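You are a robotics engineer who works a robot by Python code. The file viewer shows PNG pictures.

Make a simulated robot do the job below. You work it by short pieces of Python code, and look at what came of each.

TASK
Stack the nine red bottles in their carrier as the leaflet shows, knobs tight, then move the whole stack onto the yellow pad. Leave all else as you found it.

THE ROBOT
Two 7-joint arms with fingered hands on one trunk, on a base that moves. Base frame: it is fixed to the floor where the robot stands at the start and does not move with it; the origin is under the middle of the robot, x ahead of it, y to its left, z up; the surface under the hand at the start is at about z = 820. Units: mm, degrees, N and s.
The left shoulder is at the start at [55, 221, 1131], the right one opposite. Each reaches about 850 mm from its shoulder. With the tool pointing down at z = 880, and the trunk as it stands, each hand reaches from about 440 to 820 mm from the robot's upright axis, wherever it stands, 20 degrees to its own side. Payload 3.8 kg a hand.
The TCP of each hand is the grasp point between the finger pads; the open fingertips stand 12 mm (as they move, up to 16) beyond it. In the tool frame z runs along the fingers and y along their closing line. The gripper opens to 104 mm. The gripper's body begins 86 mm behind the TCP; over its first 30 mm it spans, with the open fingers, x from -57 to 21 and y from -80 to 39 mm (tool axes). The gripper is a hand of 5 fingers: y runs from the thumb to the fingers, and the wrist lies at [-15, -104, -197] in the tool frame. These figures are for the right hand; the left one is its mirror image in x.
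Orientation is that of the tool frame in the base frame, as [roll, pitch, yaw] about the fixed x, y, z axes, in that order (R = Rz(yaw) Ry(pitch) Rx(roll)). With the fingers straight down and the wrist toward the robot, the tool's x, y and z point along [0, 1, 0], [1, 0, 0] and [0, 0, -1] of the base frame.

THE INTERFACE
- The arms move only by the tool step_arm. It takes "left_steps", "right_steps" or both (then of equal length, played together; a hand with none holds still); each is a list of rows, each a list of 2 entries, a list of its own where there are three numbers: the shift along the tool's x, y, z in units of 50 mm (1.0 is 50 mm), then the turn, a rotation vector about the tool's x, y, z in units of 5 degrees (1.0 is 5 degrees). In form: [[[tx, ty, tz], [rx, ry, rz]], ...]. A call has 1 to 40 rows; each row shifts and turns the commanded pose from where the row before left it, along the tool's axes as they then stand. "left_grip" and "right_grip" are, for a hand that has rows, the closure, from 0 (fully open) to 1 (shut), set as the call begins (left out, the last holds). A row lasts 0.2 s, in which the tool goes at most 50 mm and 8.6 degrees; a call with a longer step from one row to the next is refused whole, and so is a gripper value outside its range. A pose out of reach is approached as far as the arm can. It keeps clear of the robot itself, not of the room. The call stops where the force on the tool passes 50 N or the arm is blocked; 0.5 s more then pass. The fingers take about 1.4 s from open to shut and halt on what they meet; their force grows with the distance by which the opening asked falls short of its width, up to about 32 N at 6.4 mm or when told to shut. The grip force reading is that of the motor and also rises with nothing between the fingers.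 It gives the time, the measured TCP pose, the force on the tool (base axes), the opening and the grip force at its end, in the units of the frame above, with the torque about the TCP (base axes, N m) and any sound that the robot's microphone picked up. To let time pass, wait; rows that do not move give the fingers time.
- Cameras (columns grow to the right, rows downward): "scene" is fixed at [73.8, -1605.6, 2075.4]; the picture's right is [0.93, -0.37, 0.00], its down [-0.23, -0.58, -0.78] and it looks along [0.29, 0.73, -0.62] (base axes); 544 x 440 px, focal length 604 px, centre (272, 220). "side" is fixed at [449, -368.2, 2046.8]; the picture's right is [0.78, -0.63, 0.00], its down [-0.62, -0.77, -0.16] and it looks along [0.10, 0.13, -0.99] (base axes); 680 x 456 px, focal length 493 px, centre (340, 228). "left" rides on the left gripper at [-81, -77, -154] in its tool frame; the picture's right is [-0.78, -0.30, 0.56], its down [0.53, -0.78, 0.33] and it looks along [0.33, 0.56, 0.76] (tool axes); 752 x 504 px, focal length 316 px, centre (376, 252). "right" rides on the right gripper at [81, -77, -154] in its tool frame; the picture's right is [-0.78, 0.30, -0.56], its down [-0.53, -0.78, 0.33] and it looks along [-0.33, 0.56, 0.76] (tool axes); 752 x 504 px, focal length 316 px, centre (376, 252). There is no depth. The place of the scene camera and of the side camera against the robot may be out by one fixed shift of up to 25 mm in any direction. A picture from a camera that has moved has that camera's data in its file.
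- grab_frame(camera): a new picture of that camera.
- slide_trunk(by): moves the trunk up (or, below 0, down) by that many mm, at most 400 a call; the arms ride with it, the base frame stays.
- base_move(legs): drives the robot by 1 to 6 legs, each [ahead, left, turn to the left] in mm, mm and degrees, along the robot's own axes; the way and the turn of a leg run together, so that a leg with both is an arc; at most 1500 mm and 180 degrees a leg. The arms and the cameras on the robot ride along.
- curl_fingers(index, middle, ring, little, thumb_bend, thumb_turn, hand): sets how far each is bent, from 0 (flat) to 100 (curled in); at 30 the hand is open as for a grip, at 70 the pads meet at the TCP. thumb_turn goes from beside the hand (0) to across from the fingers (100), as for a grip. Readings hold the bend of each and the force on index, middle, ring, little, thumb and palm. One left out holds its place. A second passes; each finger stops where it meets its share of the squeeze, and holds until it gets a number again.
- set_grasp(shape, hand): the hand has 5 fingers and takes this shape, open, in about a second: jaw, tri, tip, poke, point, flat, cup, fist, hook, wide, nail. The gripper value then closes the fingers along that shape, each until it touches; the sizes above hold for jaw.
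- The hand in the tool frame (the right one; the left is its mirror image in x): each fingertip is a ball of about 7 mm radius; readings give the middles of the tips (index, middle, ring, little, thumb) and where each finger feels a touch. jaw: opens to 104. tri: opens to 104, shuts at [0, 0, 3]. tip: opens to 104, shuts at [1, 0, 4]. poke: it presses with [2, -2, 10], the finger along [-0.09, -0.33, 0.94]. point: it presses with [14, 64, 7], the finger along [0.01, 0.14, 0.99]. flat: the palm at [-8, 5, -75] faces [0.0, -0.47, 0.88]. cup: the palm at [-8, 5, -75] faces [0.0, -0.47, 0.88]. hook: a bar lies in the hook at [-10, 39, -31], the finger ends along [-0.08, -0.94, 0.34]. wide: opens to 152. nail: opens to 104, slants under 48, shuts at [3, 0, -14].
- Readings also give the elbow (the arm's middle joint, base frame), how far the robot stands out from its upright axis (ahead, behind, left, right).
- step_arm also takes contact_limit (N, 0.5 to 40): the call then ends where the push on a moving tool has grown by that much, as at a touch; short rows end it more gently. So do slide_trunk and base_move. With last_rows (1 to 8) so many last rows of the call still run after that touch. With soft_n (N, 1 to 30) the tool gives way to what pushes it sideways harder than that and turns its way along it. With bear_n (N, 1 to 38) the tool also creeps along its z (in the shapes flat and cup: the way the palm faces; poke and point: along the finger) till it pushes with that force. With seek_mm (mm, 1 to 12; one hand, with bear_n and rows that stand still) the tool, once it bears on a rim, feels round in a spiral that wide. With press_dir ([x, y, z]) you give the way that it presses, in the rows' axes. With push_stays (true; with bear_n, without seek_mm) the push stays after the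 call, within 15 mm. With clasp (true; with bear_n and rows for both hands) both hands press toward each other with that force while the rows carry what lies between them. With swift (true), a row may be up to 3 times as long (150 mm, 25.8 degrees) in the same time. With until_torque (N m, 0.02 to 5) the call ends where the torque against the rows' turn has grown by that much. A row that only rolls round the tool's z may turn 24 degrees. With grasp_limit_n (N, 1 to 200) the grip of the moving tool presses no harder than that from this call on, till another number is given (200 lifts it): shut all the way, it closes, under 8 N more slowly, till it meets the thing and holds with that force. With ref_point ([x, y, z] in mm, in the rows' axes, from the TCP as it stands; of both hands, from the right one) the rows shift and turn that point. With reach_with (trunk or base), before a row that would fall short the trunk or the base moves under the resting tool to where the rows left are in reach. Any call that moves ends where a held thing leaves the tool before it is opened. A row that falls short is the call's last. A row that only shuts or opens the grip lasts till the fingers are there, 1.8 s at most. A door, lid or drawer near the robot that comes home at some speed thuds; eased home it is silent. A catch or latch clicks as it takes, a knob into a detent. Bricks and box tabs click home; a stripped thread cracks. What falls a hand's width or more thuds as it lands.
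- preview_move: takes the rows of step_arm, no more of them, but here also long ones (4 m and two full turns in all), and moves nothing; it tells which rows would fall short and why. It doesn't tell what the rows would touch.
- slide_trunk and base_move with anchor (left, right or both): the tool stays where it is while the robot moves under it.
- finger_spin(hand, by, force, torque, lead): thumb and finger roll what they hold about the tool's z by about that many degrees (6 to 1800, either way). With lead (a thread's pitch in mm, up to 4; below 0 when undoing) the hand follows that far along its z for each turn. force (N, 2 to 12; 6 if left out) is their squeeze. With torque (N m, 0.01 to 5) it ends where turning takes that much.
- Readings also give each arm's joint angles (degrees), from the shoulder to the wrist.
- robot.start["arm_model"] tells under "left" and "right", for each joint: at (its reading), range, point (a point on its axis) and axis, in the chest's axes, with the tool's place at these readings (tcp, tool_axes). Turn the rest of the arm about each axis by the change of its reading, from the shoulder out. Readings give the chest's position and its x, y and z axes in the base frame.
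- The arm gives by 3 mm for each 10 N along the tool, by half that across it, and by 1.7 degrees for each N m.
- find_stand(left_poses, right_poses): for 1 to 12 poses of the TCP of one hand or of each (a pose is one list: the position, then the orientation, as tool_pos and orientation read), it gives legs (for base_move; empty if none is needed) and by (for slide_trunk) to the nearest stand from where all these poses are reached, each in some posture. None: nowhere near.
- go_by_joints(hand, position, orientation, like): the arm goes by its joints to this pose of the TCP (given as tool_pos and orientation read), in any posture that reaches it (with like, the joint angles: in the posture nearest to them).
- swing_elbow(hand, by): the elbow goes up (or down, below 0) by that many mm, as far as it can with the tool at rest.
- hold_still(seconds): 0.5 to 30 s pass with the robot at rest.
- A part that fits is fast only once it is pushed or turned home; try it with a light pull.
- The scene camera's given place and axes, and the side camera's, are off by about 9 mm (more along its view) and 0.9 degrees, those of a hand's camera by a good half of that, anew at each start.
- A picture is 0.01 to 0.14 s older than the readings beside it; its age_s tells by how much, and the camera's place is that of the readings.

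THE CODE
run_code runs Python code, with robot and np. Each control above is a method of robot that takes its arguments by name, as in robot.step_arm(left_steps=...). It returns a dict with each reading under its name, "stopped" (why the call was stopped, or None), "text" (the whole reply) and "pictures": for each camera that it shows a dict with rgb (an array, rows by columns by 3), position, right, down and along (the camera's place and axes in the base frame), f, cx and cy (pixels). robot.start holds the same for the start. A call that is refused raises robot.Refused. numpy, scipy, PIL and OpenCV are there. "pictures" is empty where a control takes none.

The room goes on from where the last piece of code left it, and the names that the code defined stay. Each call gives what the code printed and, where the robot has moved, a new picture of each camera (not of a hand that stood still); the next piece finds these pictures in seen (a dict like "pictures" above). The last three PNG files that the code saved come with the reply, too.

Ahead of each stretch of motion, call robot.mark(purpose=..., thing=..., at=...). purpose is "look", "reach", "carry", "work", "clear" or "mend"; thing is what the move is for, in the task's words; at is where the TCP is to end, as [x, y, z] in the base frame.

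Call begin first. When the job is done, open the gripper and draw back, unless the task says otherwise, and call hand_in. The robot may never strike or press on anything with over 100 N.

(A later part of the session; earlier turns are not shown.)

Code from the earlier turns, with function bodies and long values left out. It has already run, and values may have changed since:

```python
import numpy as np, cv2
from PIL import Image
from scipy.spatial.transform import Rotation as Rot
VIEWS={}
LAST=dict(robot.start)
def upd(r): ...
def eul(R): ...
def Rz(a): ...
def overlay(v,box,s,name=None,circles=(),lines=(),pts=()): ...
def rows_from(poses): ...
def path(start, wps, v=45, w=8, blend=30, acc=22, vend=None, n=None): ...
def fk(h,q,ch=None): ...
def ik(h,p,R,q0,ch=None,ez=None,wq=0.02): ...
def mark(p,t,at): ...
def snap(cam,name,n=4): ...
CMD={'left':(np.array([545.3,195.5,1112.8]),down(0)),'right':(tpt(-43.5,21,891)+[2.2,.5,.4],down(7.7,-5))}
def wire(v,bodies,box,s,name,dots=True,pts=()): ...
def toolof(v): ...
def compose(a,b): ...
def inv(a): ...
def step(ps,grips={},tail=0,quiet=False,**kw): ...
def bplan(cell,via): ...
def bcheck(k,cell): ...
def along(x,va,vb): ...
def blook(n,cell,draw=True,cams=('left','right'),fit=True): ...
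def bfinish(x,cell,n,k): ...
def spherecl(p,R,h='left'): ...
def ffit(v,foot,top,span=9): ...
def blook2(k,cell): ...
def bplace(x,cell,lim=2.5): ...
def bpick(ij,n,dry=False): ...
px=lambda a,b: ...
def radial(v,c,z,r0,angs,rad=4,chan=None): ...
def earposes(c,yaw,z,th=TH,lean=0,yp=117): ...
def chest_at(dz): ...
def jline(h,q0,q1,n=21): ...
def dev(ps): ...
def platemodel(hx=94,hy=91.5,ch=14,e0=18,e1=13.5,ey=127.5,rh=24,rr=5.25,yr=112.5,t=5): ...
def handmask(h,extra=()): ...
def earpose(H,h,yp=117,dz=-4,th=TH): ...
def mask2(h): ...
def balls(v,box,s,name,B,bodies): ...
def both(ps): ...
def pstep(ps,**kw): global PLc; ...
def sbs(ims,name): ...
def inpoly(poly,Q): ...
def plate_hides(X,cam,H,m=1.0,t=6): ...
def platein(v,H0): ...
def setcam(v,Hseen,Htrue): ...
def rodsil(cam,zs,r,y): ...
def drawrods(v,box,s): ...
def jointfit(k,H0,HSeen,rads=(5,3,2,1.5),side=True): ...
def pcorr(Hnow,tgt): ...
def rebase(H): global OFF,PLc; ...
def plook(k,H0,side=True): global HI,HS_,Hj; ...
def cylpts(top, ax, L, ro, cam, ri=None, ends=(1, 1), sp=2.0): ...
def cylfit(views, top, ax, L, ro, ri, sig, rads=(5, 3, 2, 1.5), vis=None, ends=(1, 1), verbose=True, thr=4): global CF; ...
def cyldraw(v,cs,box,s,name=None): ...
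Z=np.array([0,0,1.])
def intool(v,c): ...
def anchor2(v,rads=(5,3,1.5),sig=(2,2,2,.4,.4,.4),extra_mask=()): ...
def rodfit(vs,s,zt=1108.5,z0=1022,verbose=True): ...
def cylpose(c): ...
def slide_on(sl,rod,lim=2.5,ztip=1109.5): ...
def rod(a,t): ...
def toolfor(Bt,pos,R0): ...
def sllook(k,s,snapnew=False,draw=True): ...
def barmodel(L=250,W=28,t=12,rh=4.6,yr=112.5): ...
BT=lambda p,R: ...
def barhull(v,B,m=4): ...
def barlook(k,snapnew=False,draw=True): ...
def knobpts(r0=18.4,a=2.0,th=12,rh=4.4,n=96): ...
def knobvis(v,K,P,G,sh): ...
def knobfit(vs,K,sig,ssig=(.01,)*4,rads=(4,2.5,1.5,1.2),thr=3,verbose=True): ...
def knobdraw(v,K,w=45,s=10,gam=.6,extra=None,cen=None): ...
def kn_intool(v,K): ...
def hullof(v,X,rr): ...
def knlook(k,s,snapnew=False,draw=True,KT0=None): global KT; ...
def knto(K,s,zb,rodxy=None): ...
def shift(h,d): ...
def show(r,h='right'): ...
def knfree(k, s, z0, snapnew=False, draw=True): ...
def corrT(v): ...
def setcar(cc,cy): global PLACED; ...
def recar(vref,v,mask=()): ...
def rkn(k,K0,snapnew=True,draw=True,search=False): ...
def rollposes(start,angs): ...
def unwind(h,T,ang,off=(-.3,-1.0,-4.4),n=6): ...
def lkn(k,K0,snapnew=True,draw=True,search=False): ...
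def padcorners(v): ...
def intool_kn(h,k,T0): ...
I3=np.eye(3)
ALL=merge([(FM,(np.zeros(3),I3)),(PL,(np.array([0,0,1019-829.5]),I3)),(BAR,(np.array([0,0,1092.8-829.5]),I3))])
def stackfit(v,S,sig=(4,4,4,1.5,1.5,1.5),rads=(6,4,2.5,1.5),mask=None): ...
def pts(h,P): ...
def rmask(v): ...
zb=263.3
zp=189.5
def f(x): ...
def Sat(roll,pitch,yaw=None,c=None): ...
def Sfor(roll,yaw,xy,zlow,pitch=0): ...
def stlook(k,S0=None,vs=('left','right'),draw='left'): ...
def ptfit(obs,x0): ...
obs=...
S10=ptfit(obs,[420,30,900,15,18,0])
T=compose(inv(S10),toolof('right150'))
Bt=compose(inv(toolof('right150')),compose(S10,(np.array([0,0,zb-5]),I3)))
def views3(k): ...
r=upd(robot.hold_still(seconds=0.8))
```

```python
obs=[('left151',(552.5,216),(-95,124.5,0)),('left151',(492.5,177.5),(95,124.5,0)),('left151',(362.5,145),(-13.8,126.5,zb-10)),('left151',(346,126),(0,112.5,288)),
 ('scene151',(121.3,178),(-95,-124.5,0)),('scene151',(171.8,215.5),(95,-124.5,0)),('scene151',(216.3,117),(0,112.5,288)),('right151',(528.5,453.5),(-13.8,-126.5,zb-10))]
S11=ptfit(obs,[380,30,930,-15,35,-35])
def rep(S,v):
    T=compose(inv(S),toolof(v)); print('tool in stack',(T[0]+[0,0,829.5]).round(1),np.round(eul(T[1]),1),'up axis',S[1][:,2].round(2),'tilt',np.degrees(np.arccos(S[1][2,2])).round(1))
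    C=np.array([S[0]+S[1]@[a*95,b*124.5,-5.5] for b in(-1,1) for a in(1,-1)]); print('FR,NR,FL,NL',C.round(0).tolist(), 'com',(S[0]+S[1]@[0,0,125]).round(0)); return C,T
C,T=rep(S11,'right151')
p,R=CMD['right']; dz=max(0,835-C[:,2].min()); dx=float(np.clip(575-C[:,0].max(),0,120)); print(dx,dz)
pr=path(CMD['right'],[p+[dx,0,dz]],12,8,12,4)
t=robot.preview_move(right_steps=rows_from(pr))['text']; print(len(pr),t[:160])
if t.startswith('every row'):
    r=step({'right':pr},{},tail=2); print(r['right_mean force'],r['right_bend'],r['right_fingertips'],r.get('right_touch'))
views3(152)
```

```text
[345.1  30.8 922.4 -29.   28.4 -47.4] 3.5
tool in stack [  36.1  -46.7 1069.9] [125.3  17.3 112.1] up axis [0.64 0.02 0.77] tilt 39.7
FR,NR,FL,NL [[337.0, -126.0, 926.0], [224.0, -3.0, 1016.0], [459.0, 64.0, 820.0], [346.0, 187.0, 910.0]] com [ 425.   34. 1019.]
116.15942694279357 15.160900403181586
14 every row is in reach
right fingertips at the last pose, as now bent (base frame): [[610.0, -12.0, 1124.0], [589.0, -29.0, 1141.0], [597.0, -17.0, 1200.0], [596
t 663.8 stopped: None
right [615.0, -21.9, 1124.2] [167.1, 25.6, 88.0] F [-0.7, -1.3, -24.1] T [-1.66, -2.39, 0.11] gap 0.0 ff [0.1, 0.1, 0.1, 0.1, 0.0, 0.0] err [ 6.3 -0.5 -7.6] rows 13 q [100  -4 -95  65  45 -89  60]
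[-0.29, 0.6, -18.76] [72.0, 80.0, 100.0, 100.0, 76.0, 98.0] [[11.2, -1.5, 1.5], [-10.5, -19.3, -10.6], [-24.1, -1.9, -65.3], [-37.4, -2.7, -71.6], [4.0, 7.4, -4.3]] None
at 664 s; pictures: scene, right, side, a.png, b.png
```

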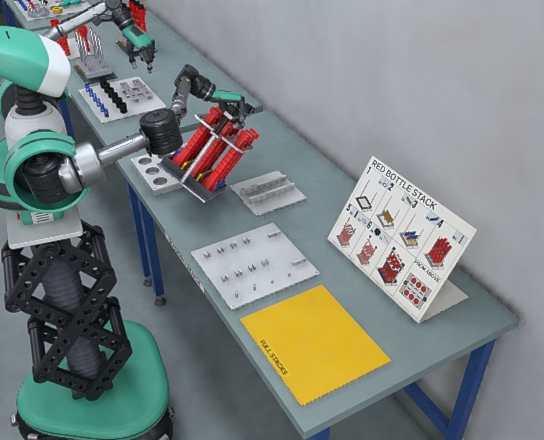

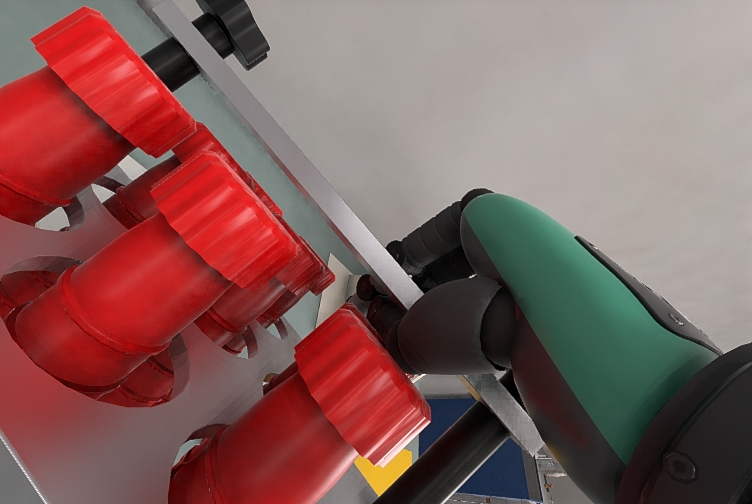

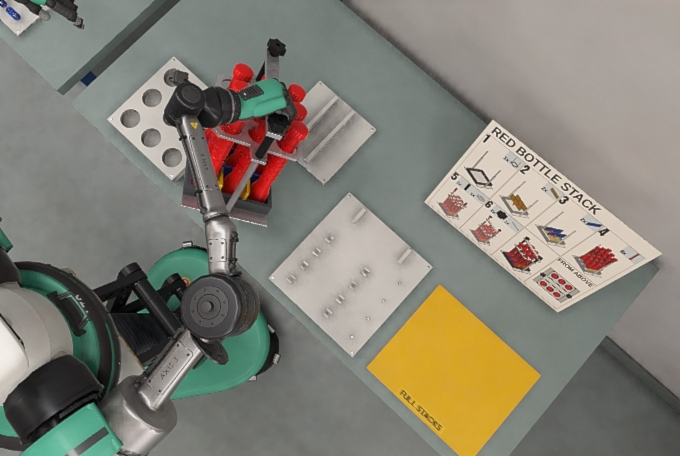

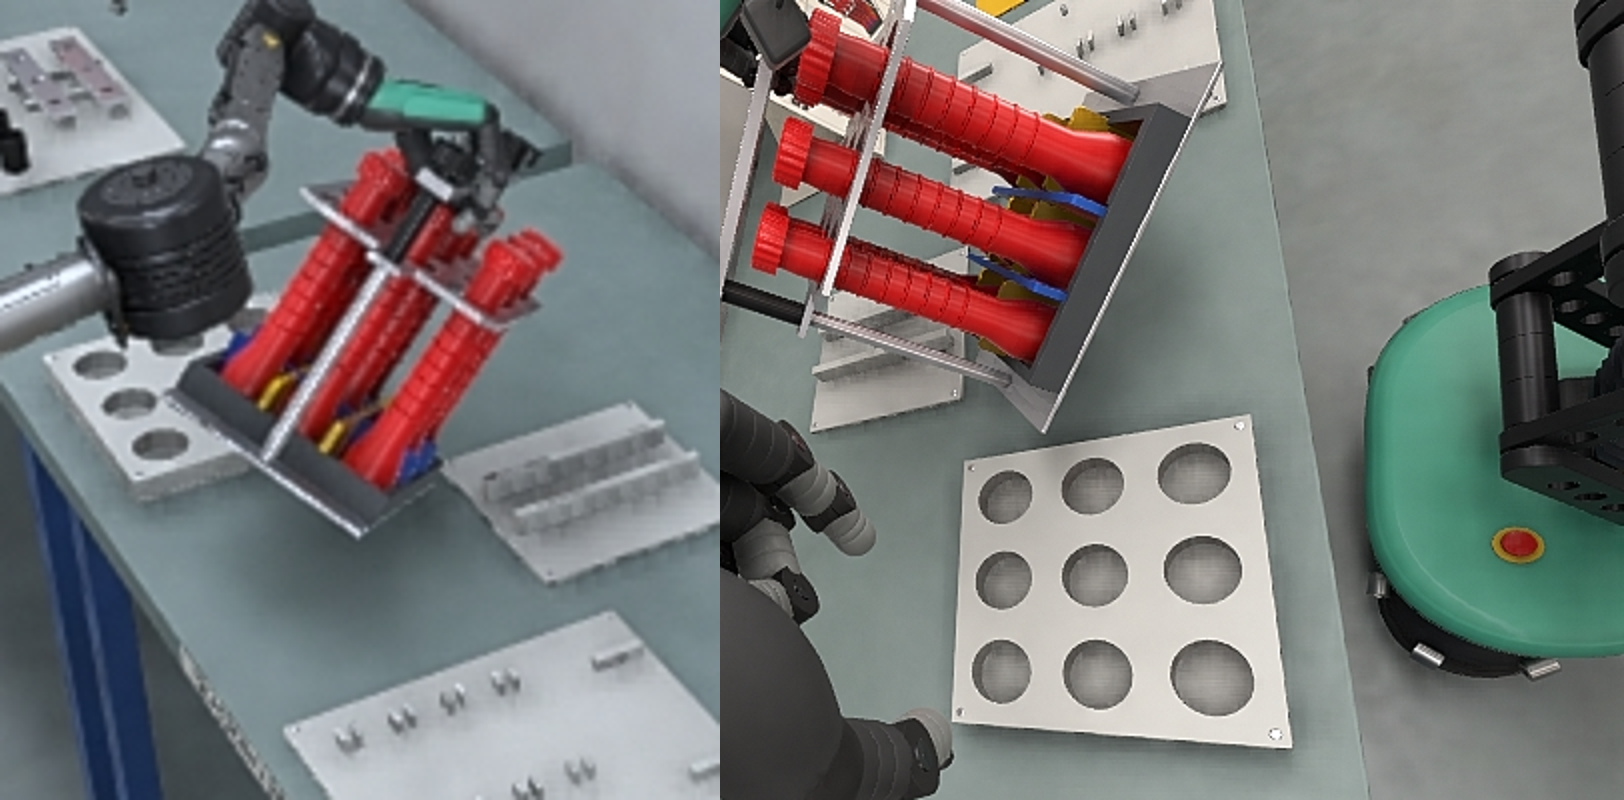

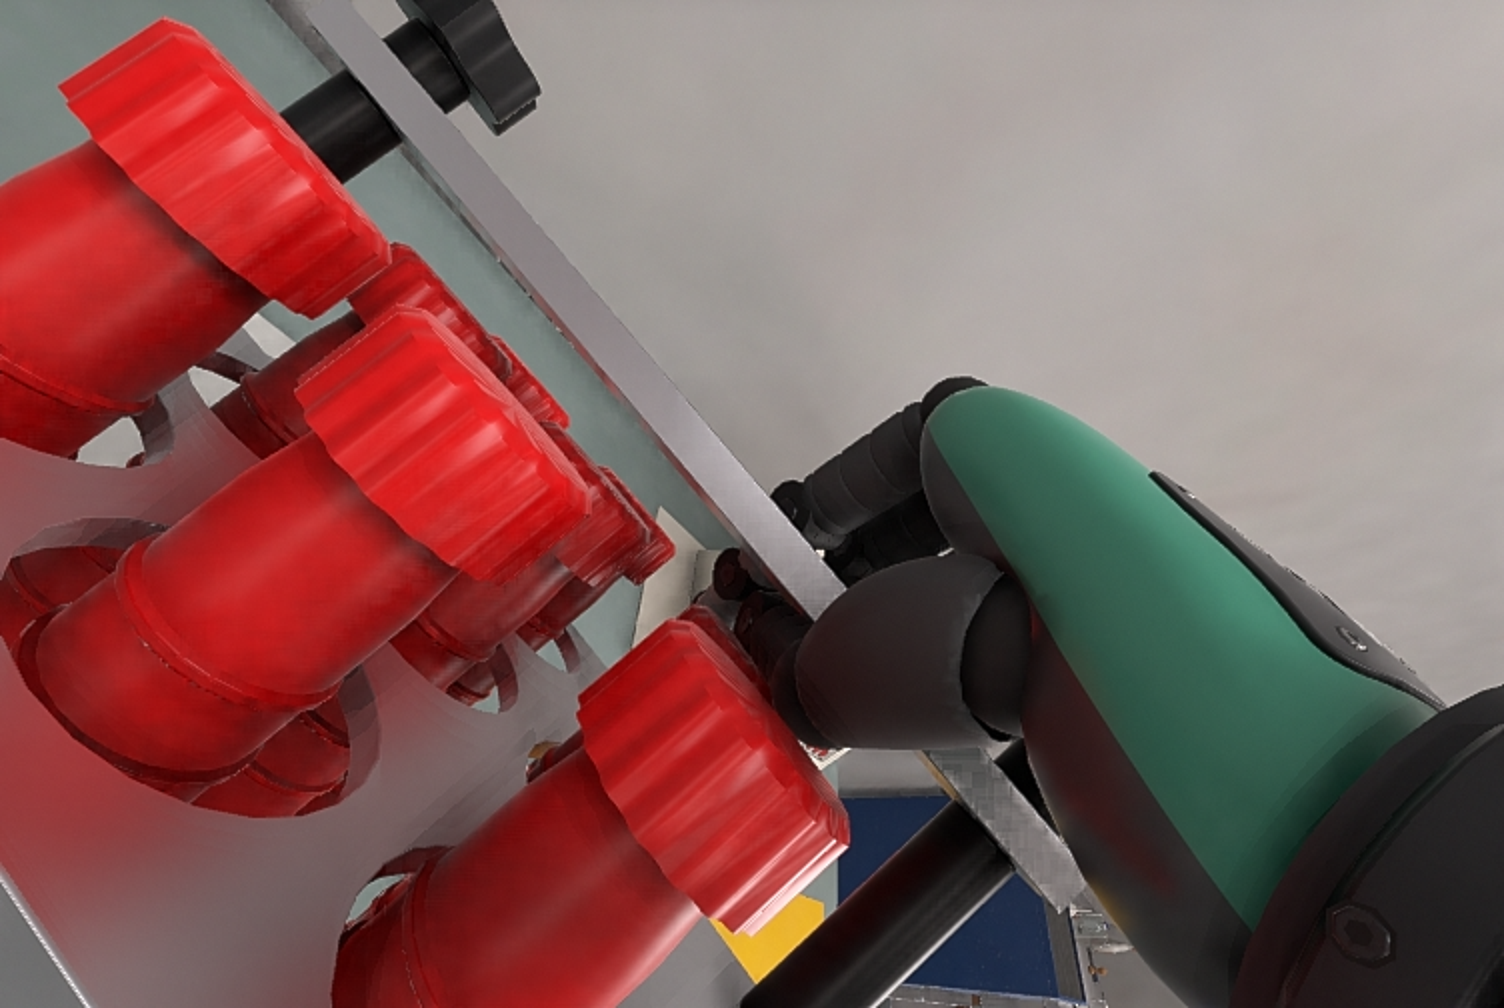

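```python
TG=T
RMK=[np.array([[345,265],[400,230],[470,185],[752,300],[752,504],[600,504],[500,375],[400,375],[380,330]],np.int32)]
VIEWS['right152']['mask']=RMK; VIEWS['left152']['mask']=mask2('left')[:1]+[np.array([[300,0],[350,0],[350,40],[300,40]])]; VIEWS['scene152']['mask']=[]
S12=stackfit(['left152','right152','scene152'],compose(toolof('right152'),inv(TG)),rads=(8,5,3,2),sig=(6,6,6,3,3,3)); C,T=rep(S12,'right152')
wire('left152',[(ALL,S12)],(300,0,752,400),3,'a.png')
FL=np.array([95,124.5,-5.5])
def tiltyaw(R):
    z=R[:,2]; ax=np.cross(Z,z); a=np.arctan2(np.linalg.norm(ax),z[2]); Tl=Rot.from_rotvec(ax/np.linalg.norm(ax)*a); Y=Tl.inv().as_matrix()@R
    return (Y.T@Tl.as_rotvec()),np.degrees(np.arctan2(Y[1,0],Y[0,0]))   # tilt vector in the stack's yawed frame
tv,yw=tiltyaw(S12[1]); print(np.degrees(tv),yw)
def Sc(cw,yaw,tv): R=Rz(yaw)@Rot.from_rotvec(tv).as_matrix(); return (np.array(cw)-R@FL,R)
c0=S12[0]+S12[1]@FL; c1=np.array([568,112,821.])
key=[S12,Sc(c1+[0,0,2],yw+12,tv*.9),Sc(c1,yw+30,tv*.6),Sc(c1,0,tv*.3),Sc(c1,3,tv*0+1e-9)]
Hm=toolof('right152'); hk=[compose(compose(compose(S,T),inv(Hm)),CMD['right']) for S in key]
pr=path(CMD['right'],hk[1:],12,5,10,6); print(len(pr)); print(robot.preview_move(right_steps=rows_from(pr))['text'][:500])
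q=np.array(LAST['right_joint angles'])
for S,(p,R) in zip(key,hk):
    q,e=ik('right',p,R,q); print(p.round(0),q.round(0),round(e,1),[(S[0]+S[1]@[a*95,b*124.5,-5.5]).round(0).tolist() for b in(-1,1) for a in(1,-1)],'elbow',fk('right',q)[2][3].round(0))
```

```text
['left152', 'right152', 'scene152'] n [854, 121, 722] med 0.52 [466.1  27.8 933.2] [-28.42  26.71 -46.81]
tool in stack [  36.4  -46.2 1067.8] [127.   16.8 113. ] up axis [0.62 0.04 0.79] tilt 38.2
FR,NR,FL,NL [[459.0, -129.0, 939.0], [343.0, -5.0, 1024.0], [582.0, 60.0, 833.0], [466.0, 184.0, 919.0]] com [ 543.   32. 1031.]
[-26.26  27.77   0.  ] -39.93459716113645
21
every row is in reach
right fingertips at the last pose, as now bent (base frame): [[510.0, -58.0, 1063.0], [502.0, -88.0, 1062.0], [473.0, -101.0, 1114.0], [476.0, -113.0, 1121.0], [512.0, -61.0, 1074.0]]
[ 609.  -21. 1132.] [101.  -4. -93.  64.  47. -90.  58.] 0.0 [[459.0, -129.0, 939.0], [343.0, -5.0, 1024.0], [582.0, 60.0, 833.0], [466.0, 184.0, 919.0]] elbow [ 323. -254. 1294.]
[ 591.   32. 1122.] [100.  -5. -94.  71.  44. -83.  59.] 0.0 [[480.0, -100.0, 920.0], [336.0, -5.0, 998.0], [568.0, 112.0, 823.0], [423.0, 207.0, 901.0]] elbow [ 323. -249. 1289.]
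[ 565.   11. 1115.] [ 98.  15. -98. 100.  28. -71.  65.] 0.0 [[536.0, -126.0, 888.0], [358.0, -87.0, 941.0], [568.0, 112.0, 821.0], [390.0, 151.0, 875.0]] elbow [ 325. -348. 1279.]
[ 541.  -27. 1097.] [  92.   31. -101.  117.    5.  -61.   74.] 0.0 [[570.0, -135.0, 855.0], [382.0, -133.0, 882.0], [568.0, 112.0, 821.0], [380.0, 114.0, 848.0]] elbow [ 301. -430. 1247.]
[ 512.  -67. 1069.] [  82.   43. -105.  125.  -24.  -58.   88.] 0.0 [[581.0, -137.0, 821.0], [391.0, -147.0, 821.0], [568.0, 112.0, 821.0], [378.0, 102.0, 821.0]] elbow [ 264. -482. 1206.]
at 667 s; pictures: scene, side, a.png
```

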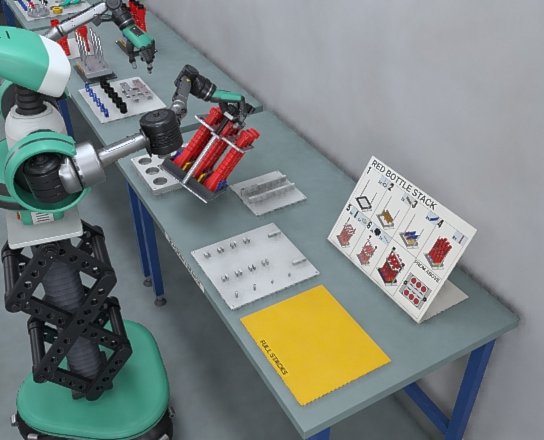

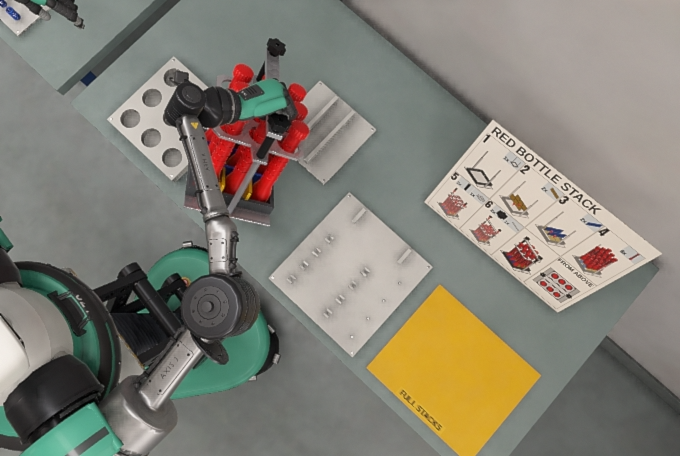

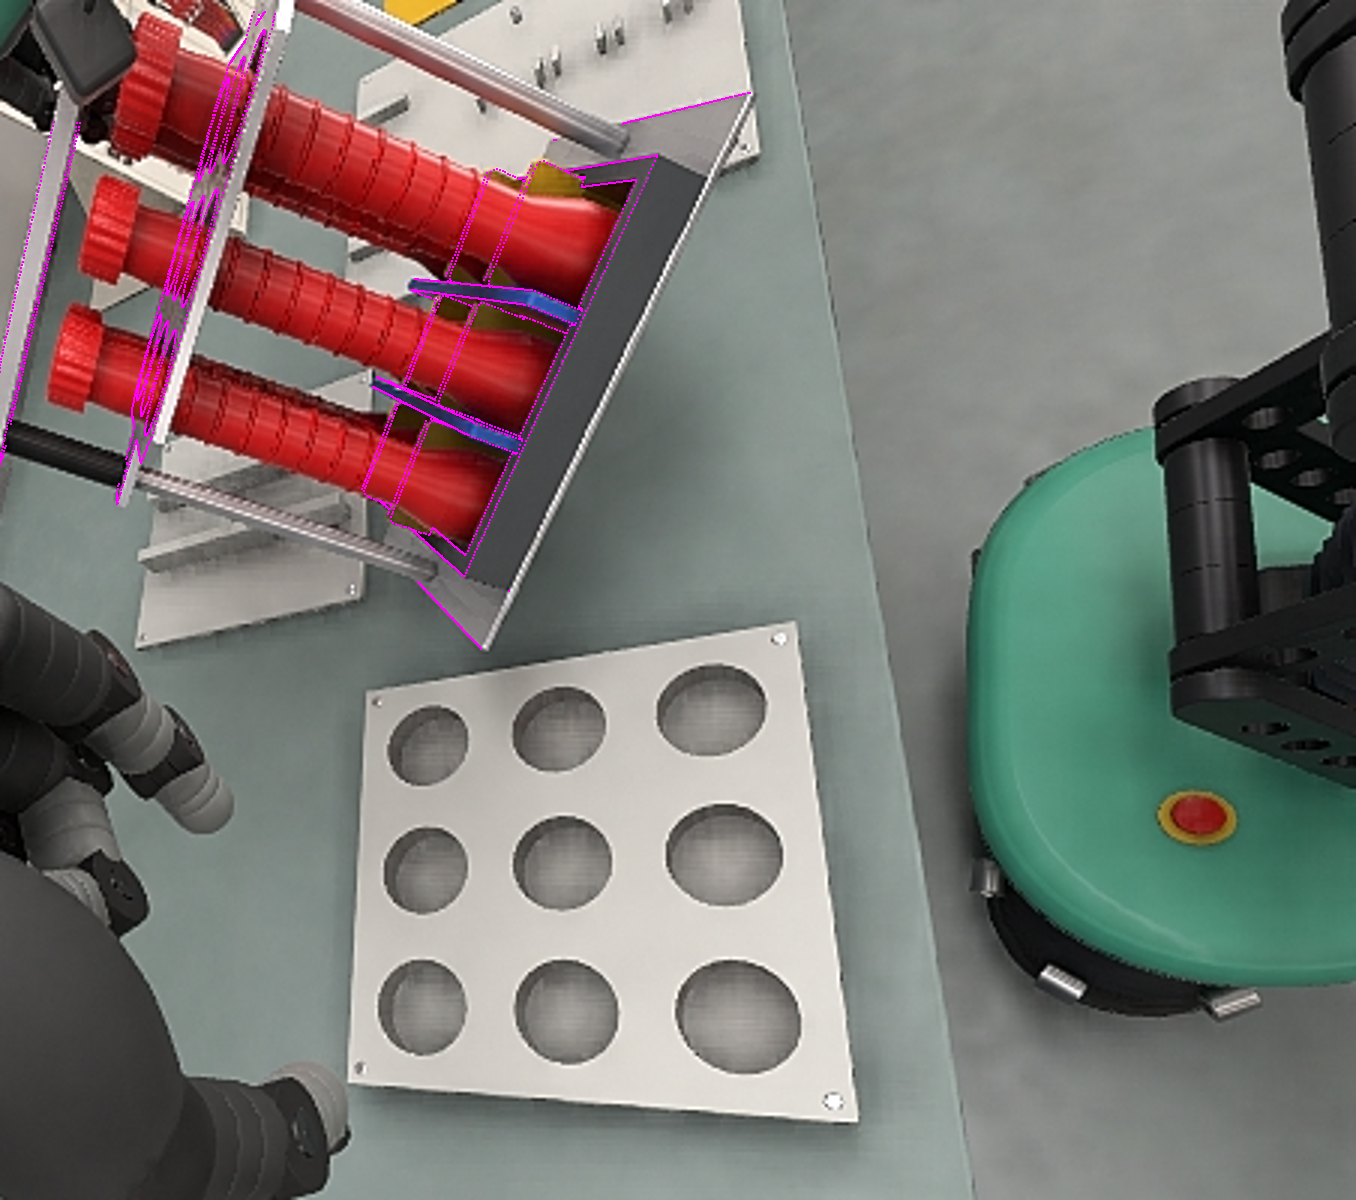

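```python
TG=T
pr=path(CMD['right'],hk[1:3],8,2.6,10,3); print(len(pr))
mark('mend','stack',hk[-1][0])
r=step({'right':pr},{},tail=2); print(r['right_mean force'],r['right_bend'],r['right_fingertips'],r.get('right_touch'))
def look3(k):
    views3(k); VIEWS[f'right{k}']['mask']=RMK; VIEWS[f'left{k}']['mask']=mask2('left')[:1]; VIEWS[f'scene{k}']['mask']=[]
    S=stackfit([f'left{k}',f'right{k}',f'scene{k}'],compose(toolof(f'right{k}'),inv(TG)),rads=(8,5,3,2),sig=(6,6,6,3,3,3)); C,T=rep(S,f'right{k}')
    sbs([wire(f'scene{k}',[(ALL,S)],(120,70,300,270),4,'a.png'),wire(f'left{k}',[(ALL,S)],(300,0,752,400),2,'a.png')],'a.png'); return S,T
S13,T=look3(153)
```

```text
19
t 671.5 stopped: None
right [570.3, 9.2, 1109.2] [151.5, 23.6, 111.9] F [0.4, 0.7, -12.8] T [-0.09, -0.86, -0.01] gap 0.0 ff [0.0, 0.1, 0.1, 7.5, 5.2, 0.1] err [ 5.1 -1.6 -5.5] rows 18 q [ 96  15 -97 100  23 -72  64]
[-0.3, -0.35, -18.04] [72.0, 79.0, 100.0, 100.0, 77.0, 98.0] [[10.1, -2.0, 1.1], [-10.5, -19.3, -10.6], [-24.9, -2.0, -65.9], [-38.8, -1.7, -70.9], [4.5, 7.5, -4.0]] [None, None, None, [-37.4, -3.7, -69.8], [1.7, -21.5, -51.5]]
['left153', 'right153', 'scene153'] n [548, 212, 563] med 0.51 [467.1   8.1 886.6] [-16.41  15.48 -10.27]
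tool in stack [  38.   -47.9 1066.6] [128.7  15.9 112.1] up axis [0.3  0.23 0.92] tilt 22.4
FR,NR,FL,NL [[544.0, -129.0, 890.0], [363.0, -96.0, 941.0], [568.0, 110.0, 822.0], [387.0, 142.0, 873.0]] com [ 505.   37. 1002.]
at 672 s; pictures: scene, right, side, b.png, a.png
```

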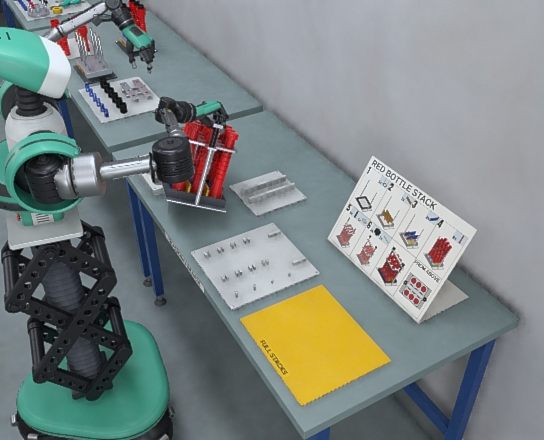

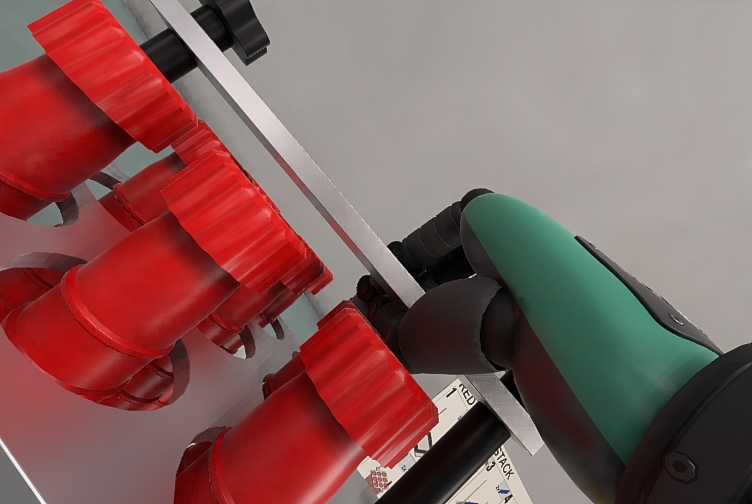

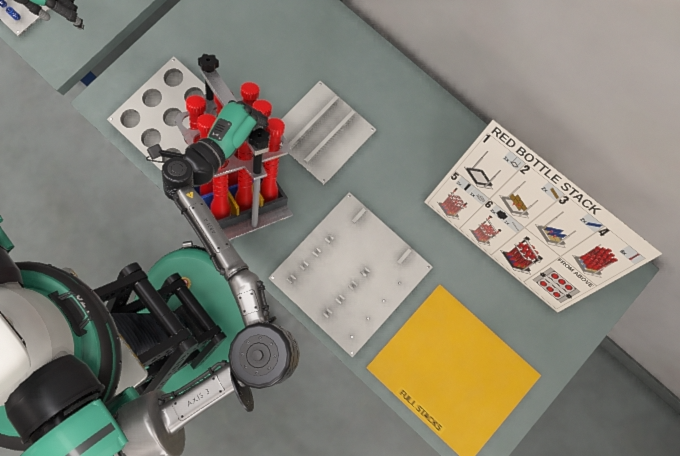

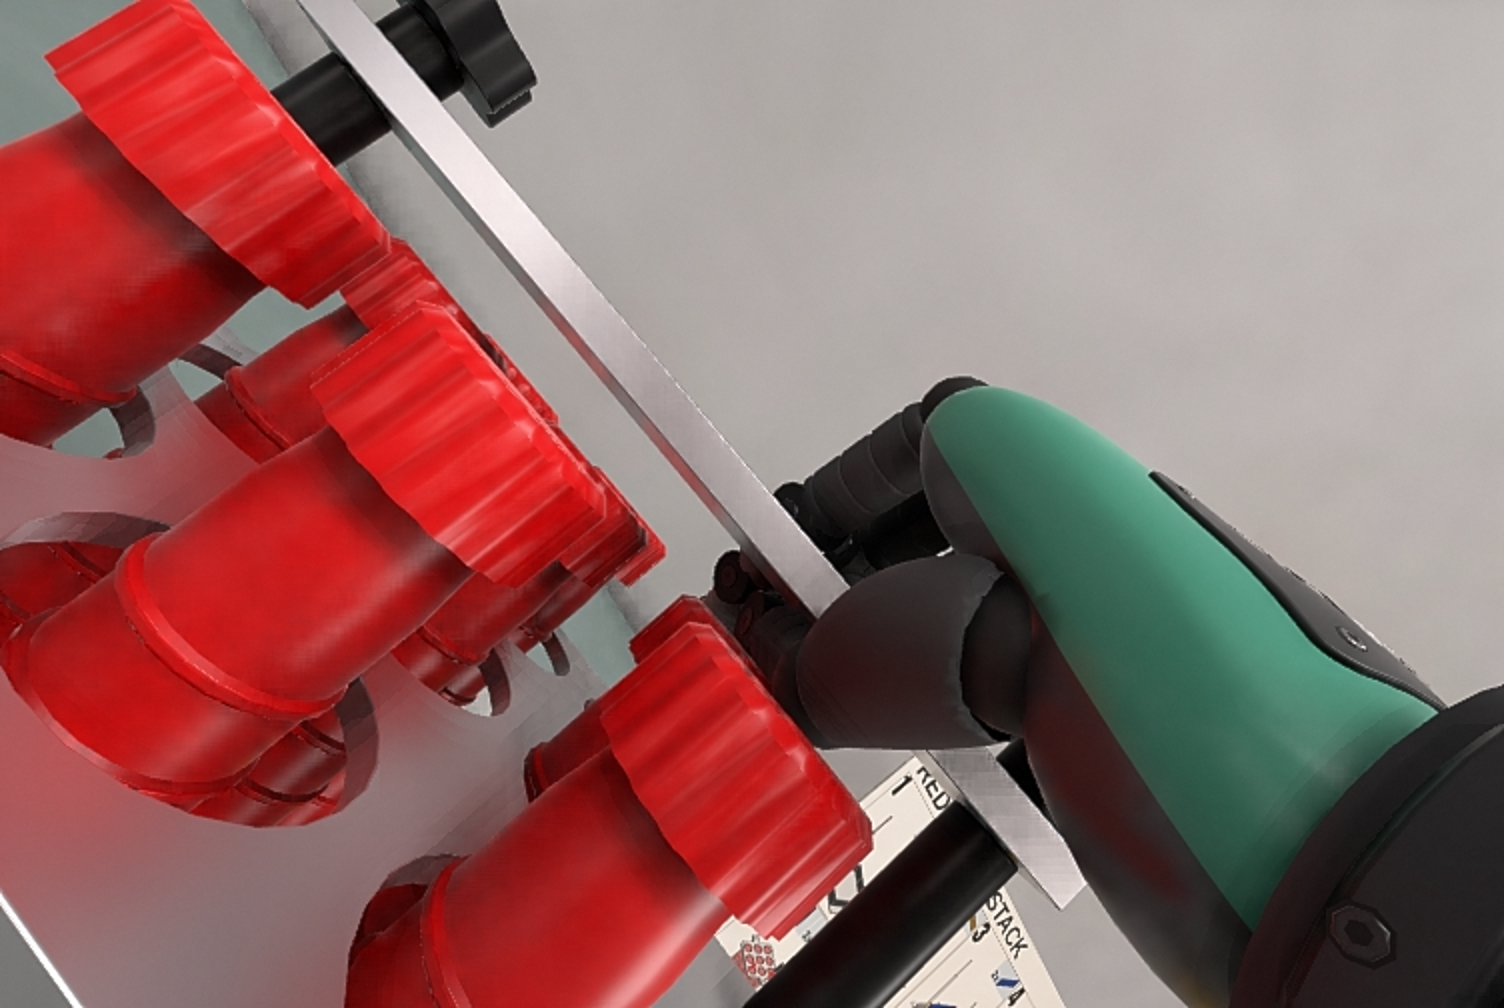

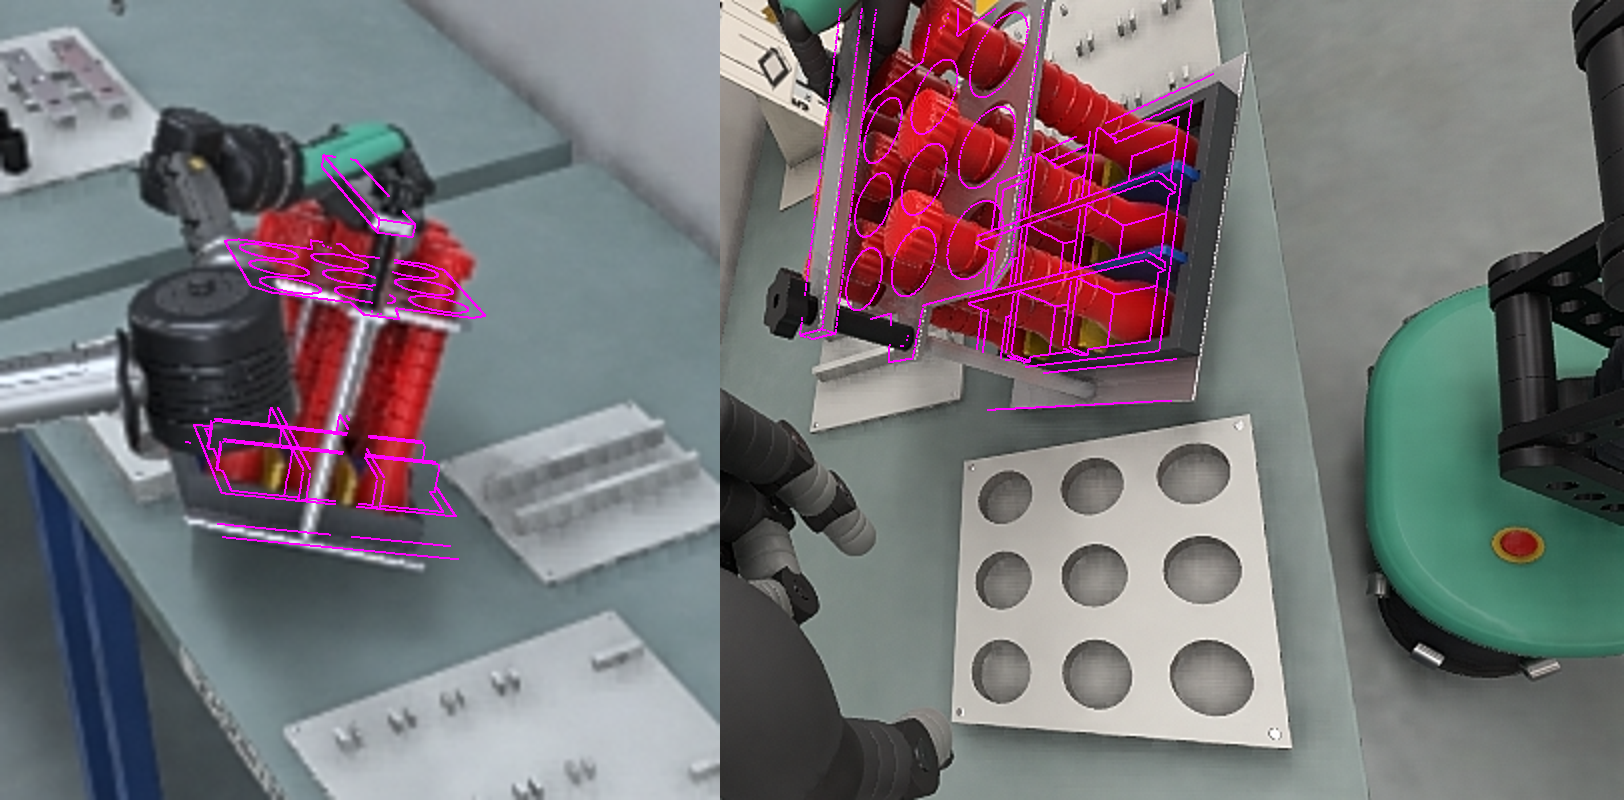

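```python
obs=[('left153',(537.5,200),(-95,124.5,0)),('left153',(563.5,27.5),(-95,-124.5,0)),('left153',(328,150),(0,112.5,288)),('scene153',(166.8,200),(-95,-124.5,0)),('scene153',(226,212),(95,-124.5,0)),('right153',(531,454),(-13.8,-126.5,zb-10))]
S13=ptfit(obs,[450,8,886,-16,18,-10]); S13=stackfit(['left153','right153','scene153'],S13,rads=(4,2.5),sig=(4,4,4,2,2,2)); C,T=rep(S13,'right153')
TG=T; tv,yw=tiltyaw(S13[1]); print(np.degrees(tv),yw)
c0=S13[0]+S13[1]@FL; c1=np.array([c0[0]+4,min(c0[1],115),820.5])
key=[S13,Sc(c1,yw*.3,tv*.62),Sc(c1,2,tv*.3)]
Hm=toolof('right153'); hk=[compose(compose(compose(S,T),inv(Hm)),CMD['right']) for S in key]
for S in key[1:]: print([(S[0]+S[1]@[a*95,b*124.5,-5.5]).round(0).tolist() for b in(-1,1) for a in(1,-1)])
pr=path(CMD['right'],hk[1:],8,2.4,10,3); t=robot.preview_move(right_steps=rows_from(pr))['text']; print(len(pr),t[:120])
if t.startswith('every row') and abs(c0[2]-822)<12:
    r=step({'right':pr},{},tail=2); print(r['right_mean force'],r['right_bend'],r['right_fingertips'],r.get('right_touch'))
    S14,T=look3(154)
```

```text
[442.6  15.5 893.9 -16.7  21.1 -12.6] 0.7
['left153', 'right153', 'scene153'] n [758, 254, 738] med 0.56 [443.8  12.9 892.7] [-17.23  20.57 -12.84]
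tool in stack [  39.9  -47.8 1071.9] [123.3  17.9 111.4] up axis [0.39 0.21 0.89] tilt 26.6
FR,NR,FL,NL [[515.0, -127.0, 889.0], [341.0, -87.0, 956.0], [542.0, 111.0, 820.0], [369.0, 150.0, 887.0]] com [ 493.   40. 1005.]
[-16.48  20.87   0.  ] -9.686602671407247
[[539.0, -134.0, 864.0], [354.0, -121.0, 907.0], [546.0, 111.0, 820.0], [361.0, 124.0, 863.0]]
[[556.0, -137.0, 842.0], [367.0, -143.0, 863.0], [546.0, 111.0, 820.0], [357.0, 105.0, 841.0]]
13 every row is in reach
right fingertips at the last pose, as now bent (base frame): [[516.0, -35.0, 1084.0], [507.0, -64.
t 677.9 stopped: None
right [523.0, -43.1, 1087.1] [131.7, 20.8, 116.7] F [-0.2, -0.8, -8.5] T [0.01, -0.84, 0.07] gap 0.0 ff [0.1, 0.0, 0.1, 0.2, 3.9, 0.0] err [ 4.6 -0.8 -3.9] rows 12 q [  86   36 -104  122  -15  -63   80]
[0.11, -2.06, -13.14] [72.0, 79.0, 100.0, 100.0, 78.0, 100.0] [[10.3, -3.5, 1.8], [-10.6, -17.8, -9.9], [-24.9, -2.0, -65.9], [-37.6, -3.8, -70.8], [3.5, 9.5, -3.9]] [None, None, None, None, [6.4, -27.0, -45.2]]
['left154', 'right154', 'scene154'] n [354, 50, 720] med 0.68 [442.3 -21.7 851.8] [-6.16  9.02  0.9 ]
tool in stack [  40.3  -47.7 1071.3] [120.3  18.8 111.4] up axis [0.15 0.11 0.98] tilt 10.9
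FR,NR,FL,NL [[539.0, -145.0, 845.0], [352.0, -148.0, 874.0], [531.0, 103.0, 818.0], [344.0, 100.0, 848.0]] com [462.  -8. 975.]
at 679 s; pictures: scene, right, side, b.png, a.png
```

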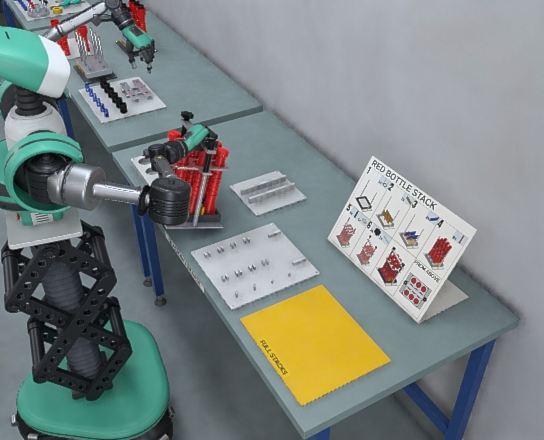

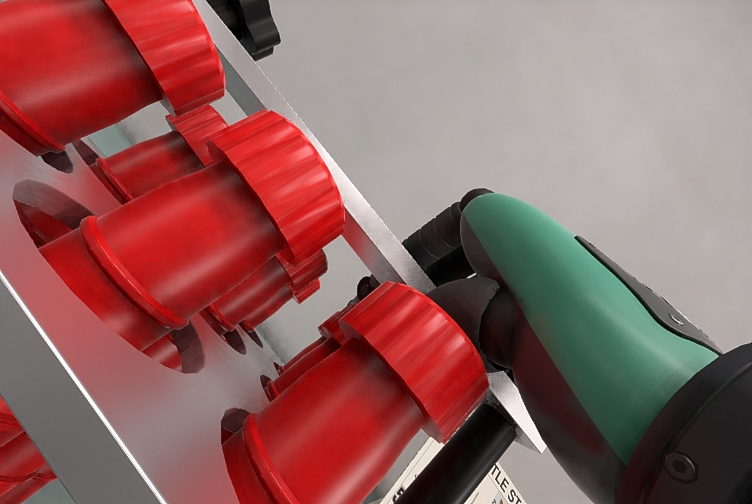

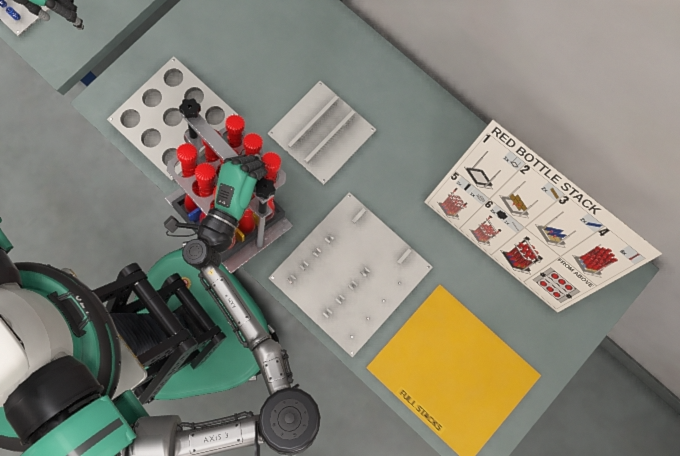

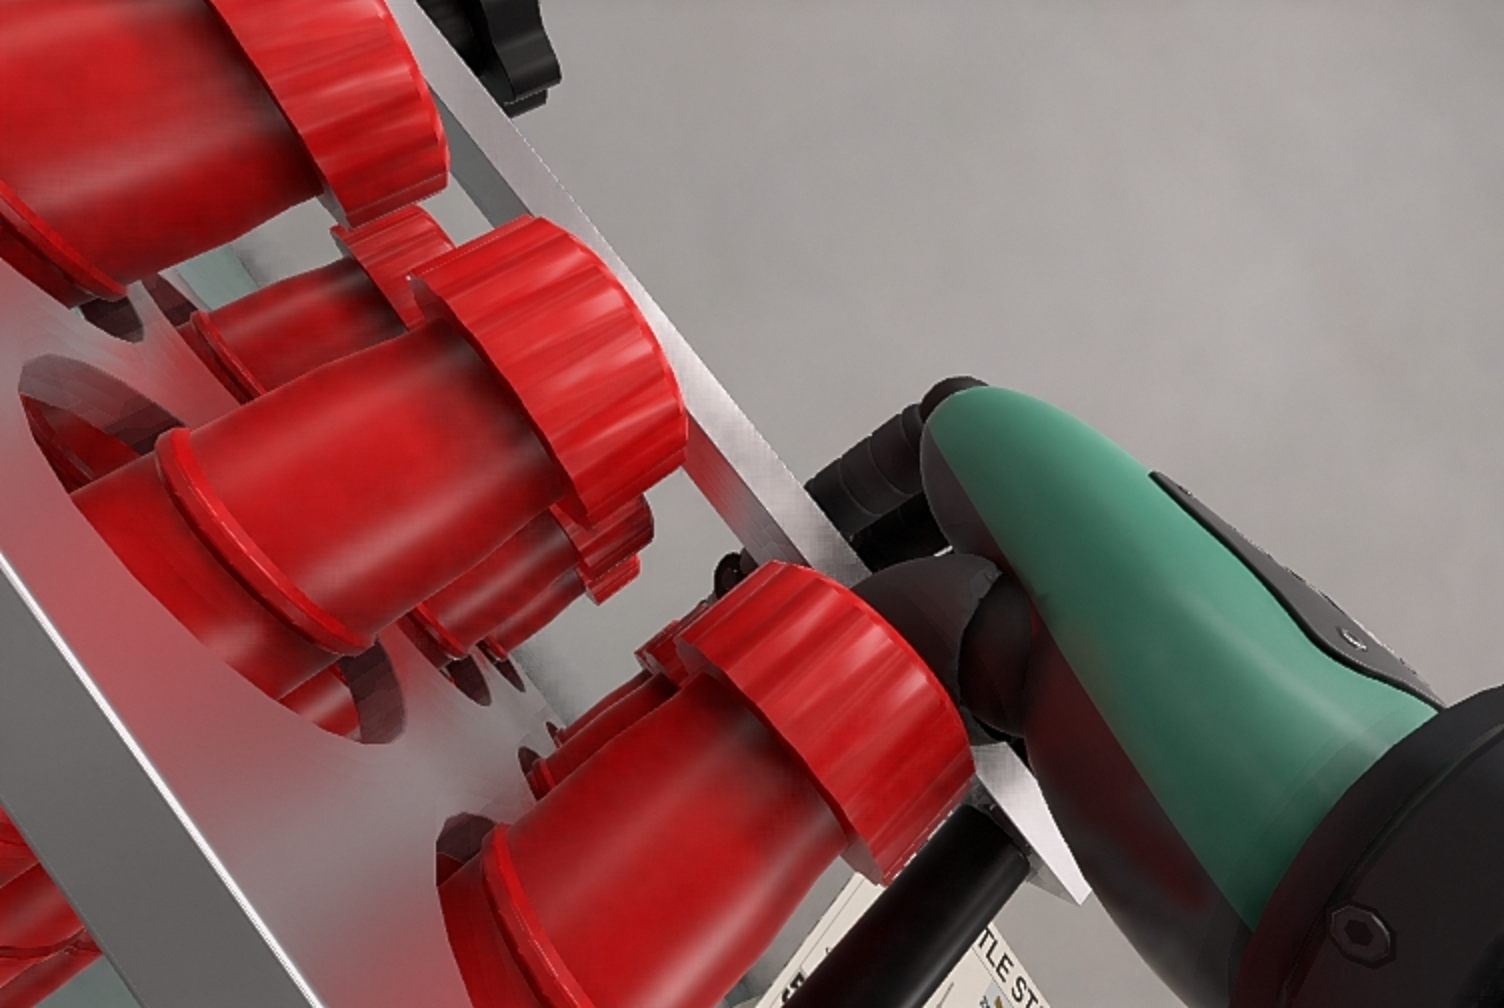

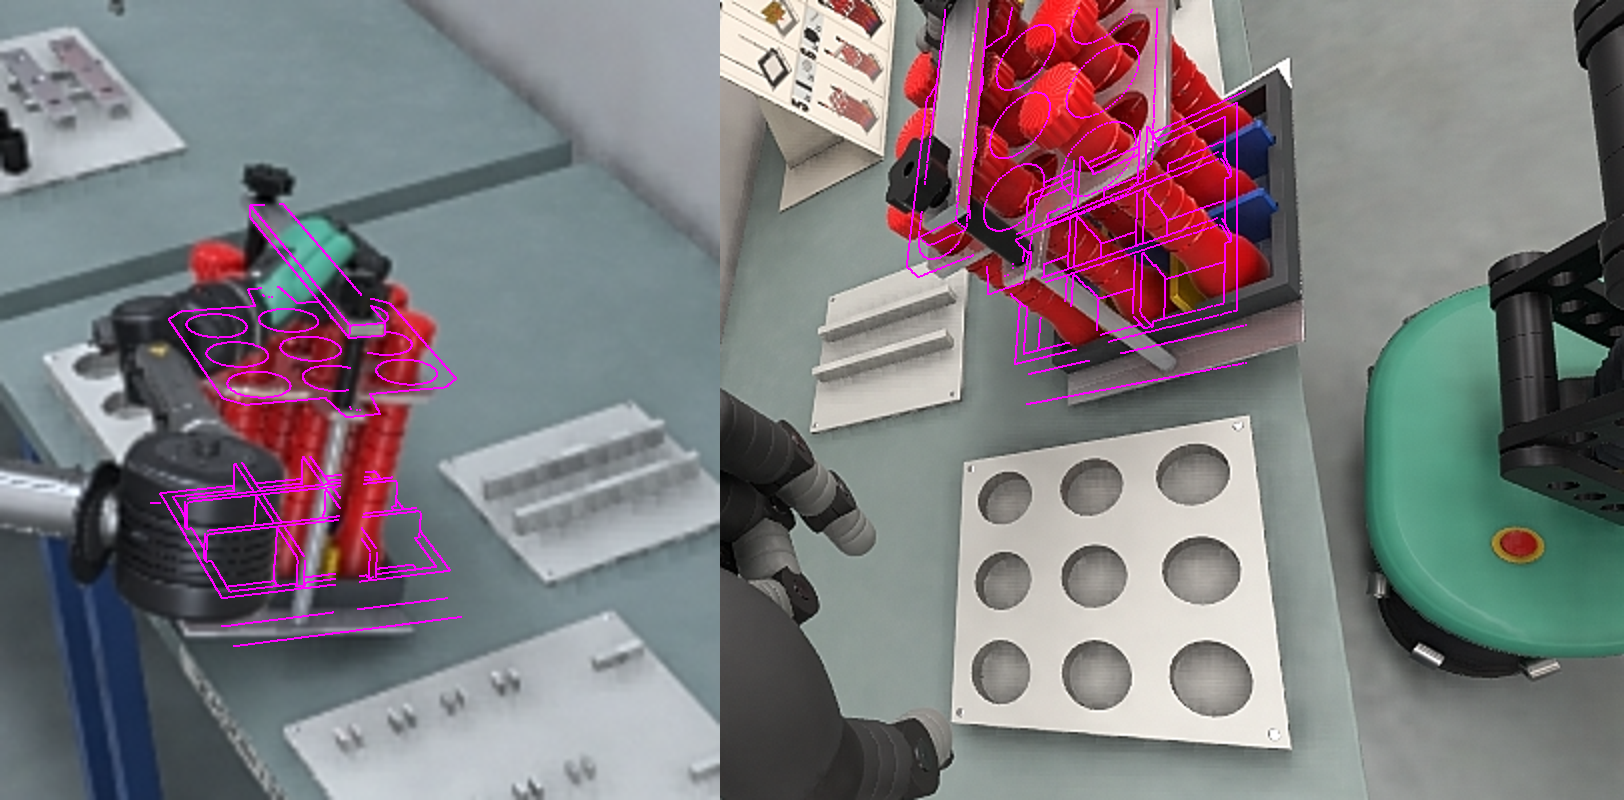

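```python
obs=[('left154',((1302-720)/2+300,340/2),(-95,124.5,0)),('left154',((1068-720)/2+300,401/2),(95,124.5,0)),('left154',((1290-720)/2+300,58/2),(-95,-124.5,0)),('left154',((908-720)/2+300,169/2),(0,112.5,288)),('scene154',(184/4+120,628/4+70),(-95,-124.5,0)),('scene154',(412/4+120,629/4+70),(95,-124.5,0)),('right154',(544,451),(-13.8,-126.5,zb-10))]
S14=ptfit(obs,[410,-20,865,-7,18,0]); S14=stackfit(['left154','right154','scene154'],S14,rads=(4,2.5),sig=(4,4,4,2,2,2)); C,T=rep(S14,'right154'); TG=T
p,R=CMD['right']; dx=float(np.clip(560-C[2,0],0,60))
pr=path(CMD['right'],[p+[dx*.9,6,3],p+[dx,8,-12]],8,2.4,10,3); t=robot.preview_move(right_steps=rows_from(pr))['text']; print(dx,len(pr),t[:120])
if t.startswith('every row'):
    r=step({'right':pr},{},tail=3); print(r['right_mean force'],r['right_bend'],r['right_fingertips'],r.get('right_touch'))
    S15,T=look3(155)
```

```text
[404.8 -16.4 863.6  -4.1  17.2   1.8] 2.4
['left154', 'right154', 'scene154'] n [702, 121, 991] med 0.57 [405.  -17.6 861.8] [-4.25 17.08  2.13]
tool in stack [  43.4  -47.  1076.6] [112.9  23.  106.8] up axis [0.29 0.08 0.95] tilt 17.6
FR,NR,FL,NL [[501.0, -139.0, 837.0], [320.0, -145.0, 893.0], [487.0, 109.0, 820.0], [305.0, 102.0, 876.0]] com [441.  -7. 981.]
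60.0 13 every row is in reach
right fingertips at the last pose, as now bent (base frame): [[575.0, -28.0, 1071.0], [568.0, -54.
t 685.0 stopped: None
right [579.5, -36.3, 1082.6] [132.7, 18.5, 118.0] F [-2.2, -2.5, 1.8] T [0.26, -0.02, 0.24] gap 0.6 ff [0.0, 0.0, 0.3, 0.0, 8.3, 0.0] err [ 1.1 -2.   3.6] rows 12 q [  86   33 -102  109  -14  -52   83]
[-1.32, -6.19, -0.12] [72.0, 79.0, 100.0, 100.0, 79.0, 100.0] [[9.4, -3.6, 1.3], [-10.6, -17.8, -9.9], [-24.7, -3.4, -65.2], [-37.6, -3.7, -70.7], [2.6, 10.2, -4.7]] [None, None, None, None, [6.2, -26.9, -44.1]]
['left155', 'right155', 'scene155'] n [738, 120, 844] med 0.53 [449.1 -12.4 863.3] [-2.46 20.17  5.86]
tool in stack [  43.4  -47.4 1076.8] [111.4  22.5 104.1] up axis [0.34 0.08 0.94] tilt 20.3
FR,NR,FL,NL [[550.0, -127.0, 830.0], [373.0, -145.0, 896.0], [521.0, 120.0, 820.0], [344.0, 102.0, 886.0]] com [491.  -3. 981.]
at 686 s; pictures: scene, right, side, b.png, a.png
```

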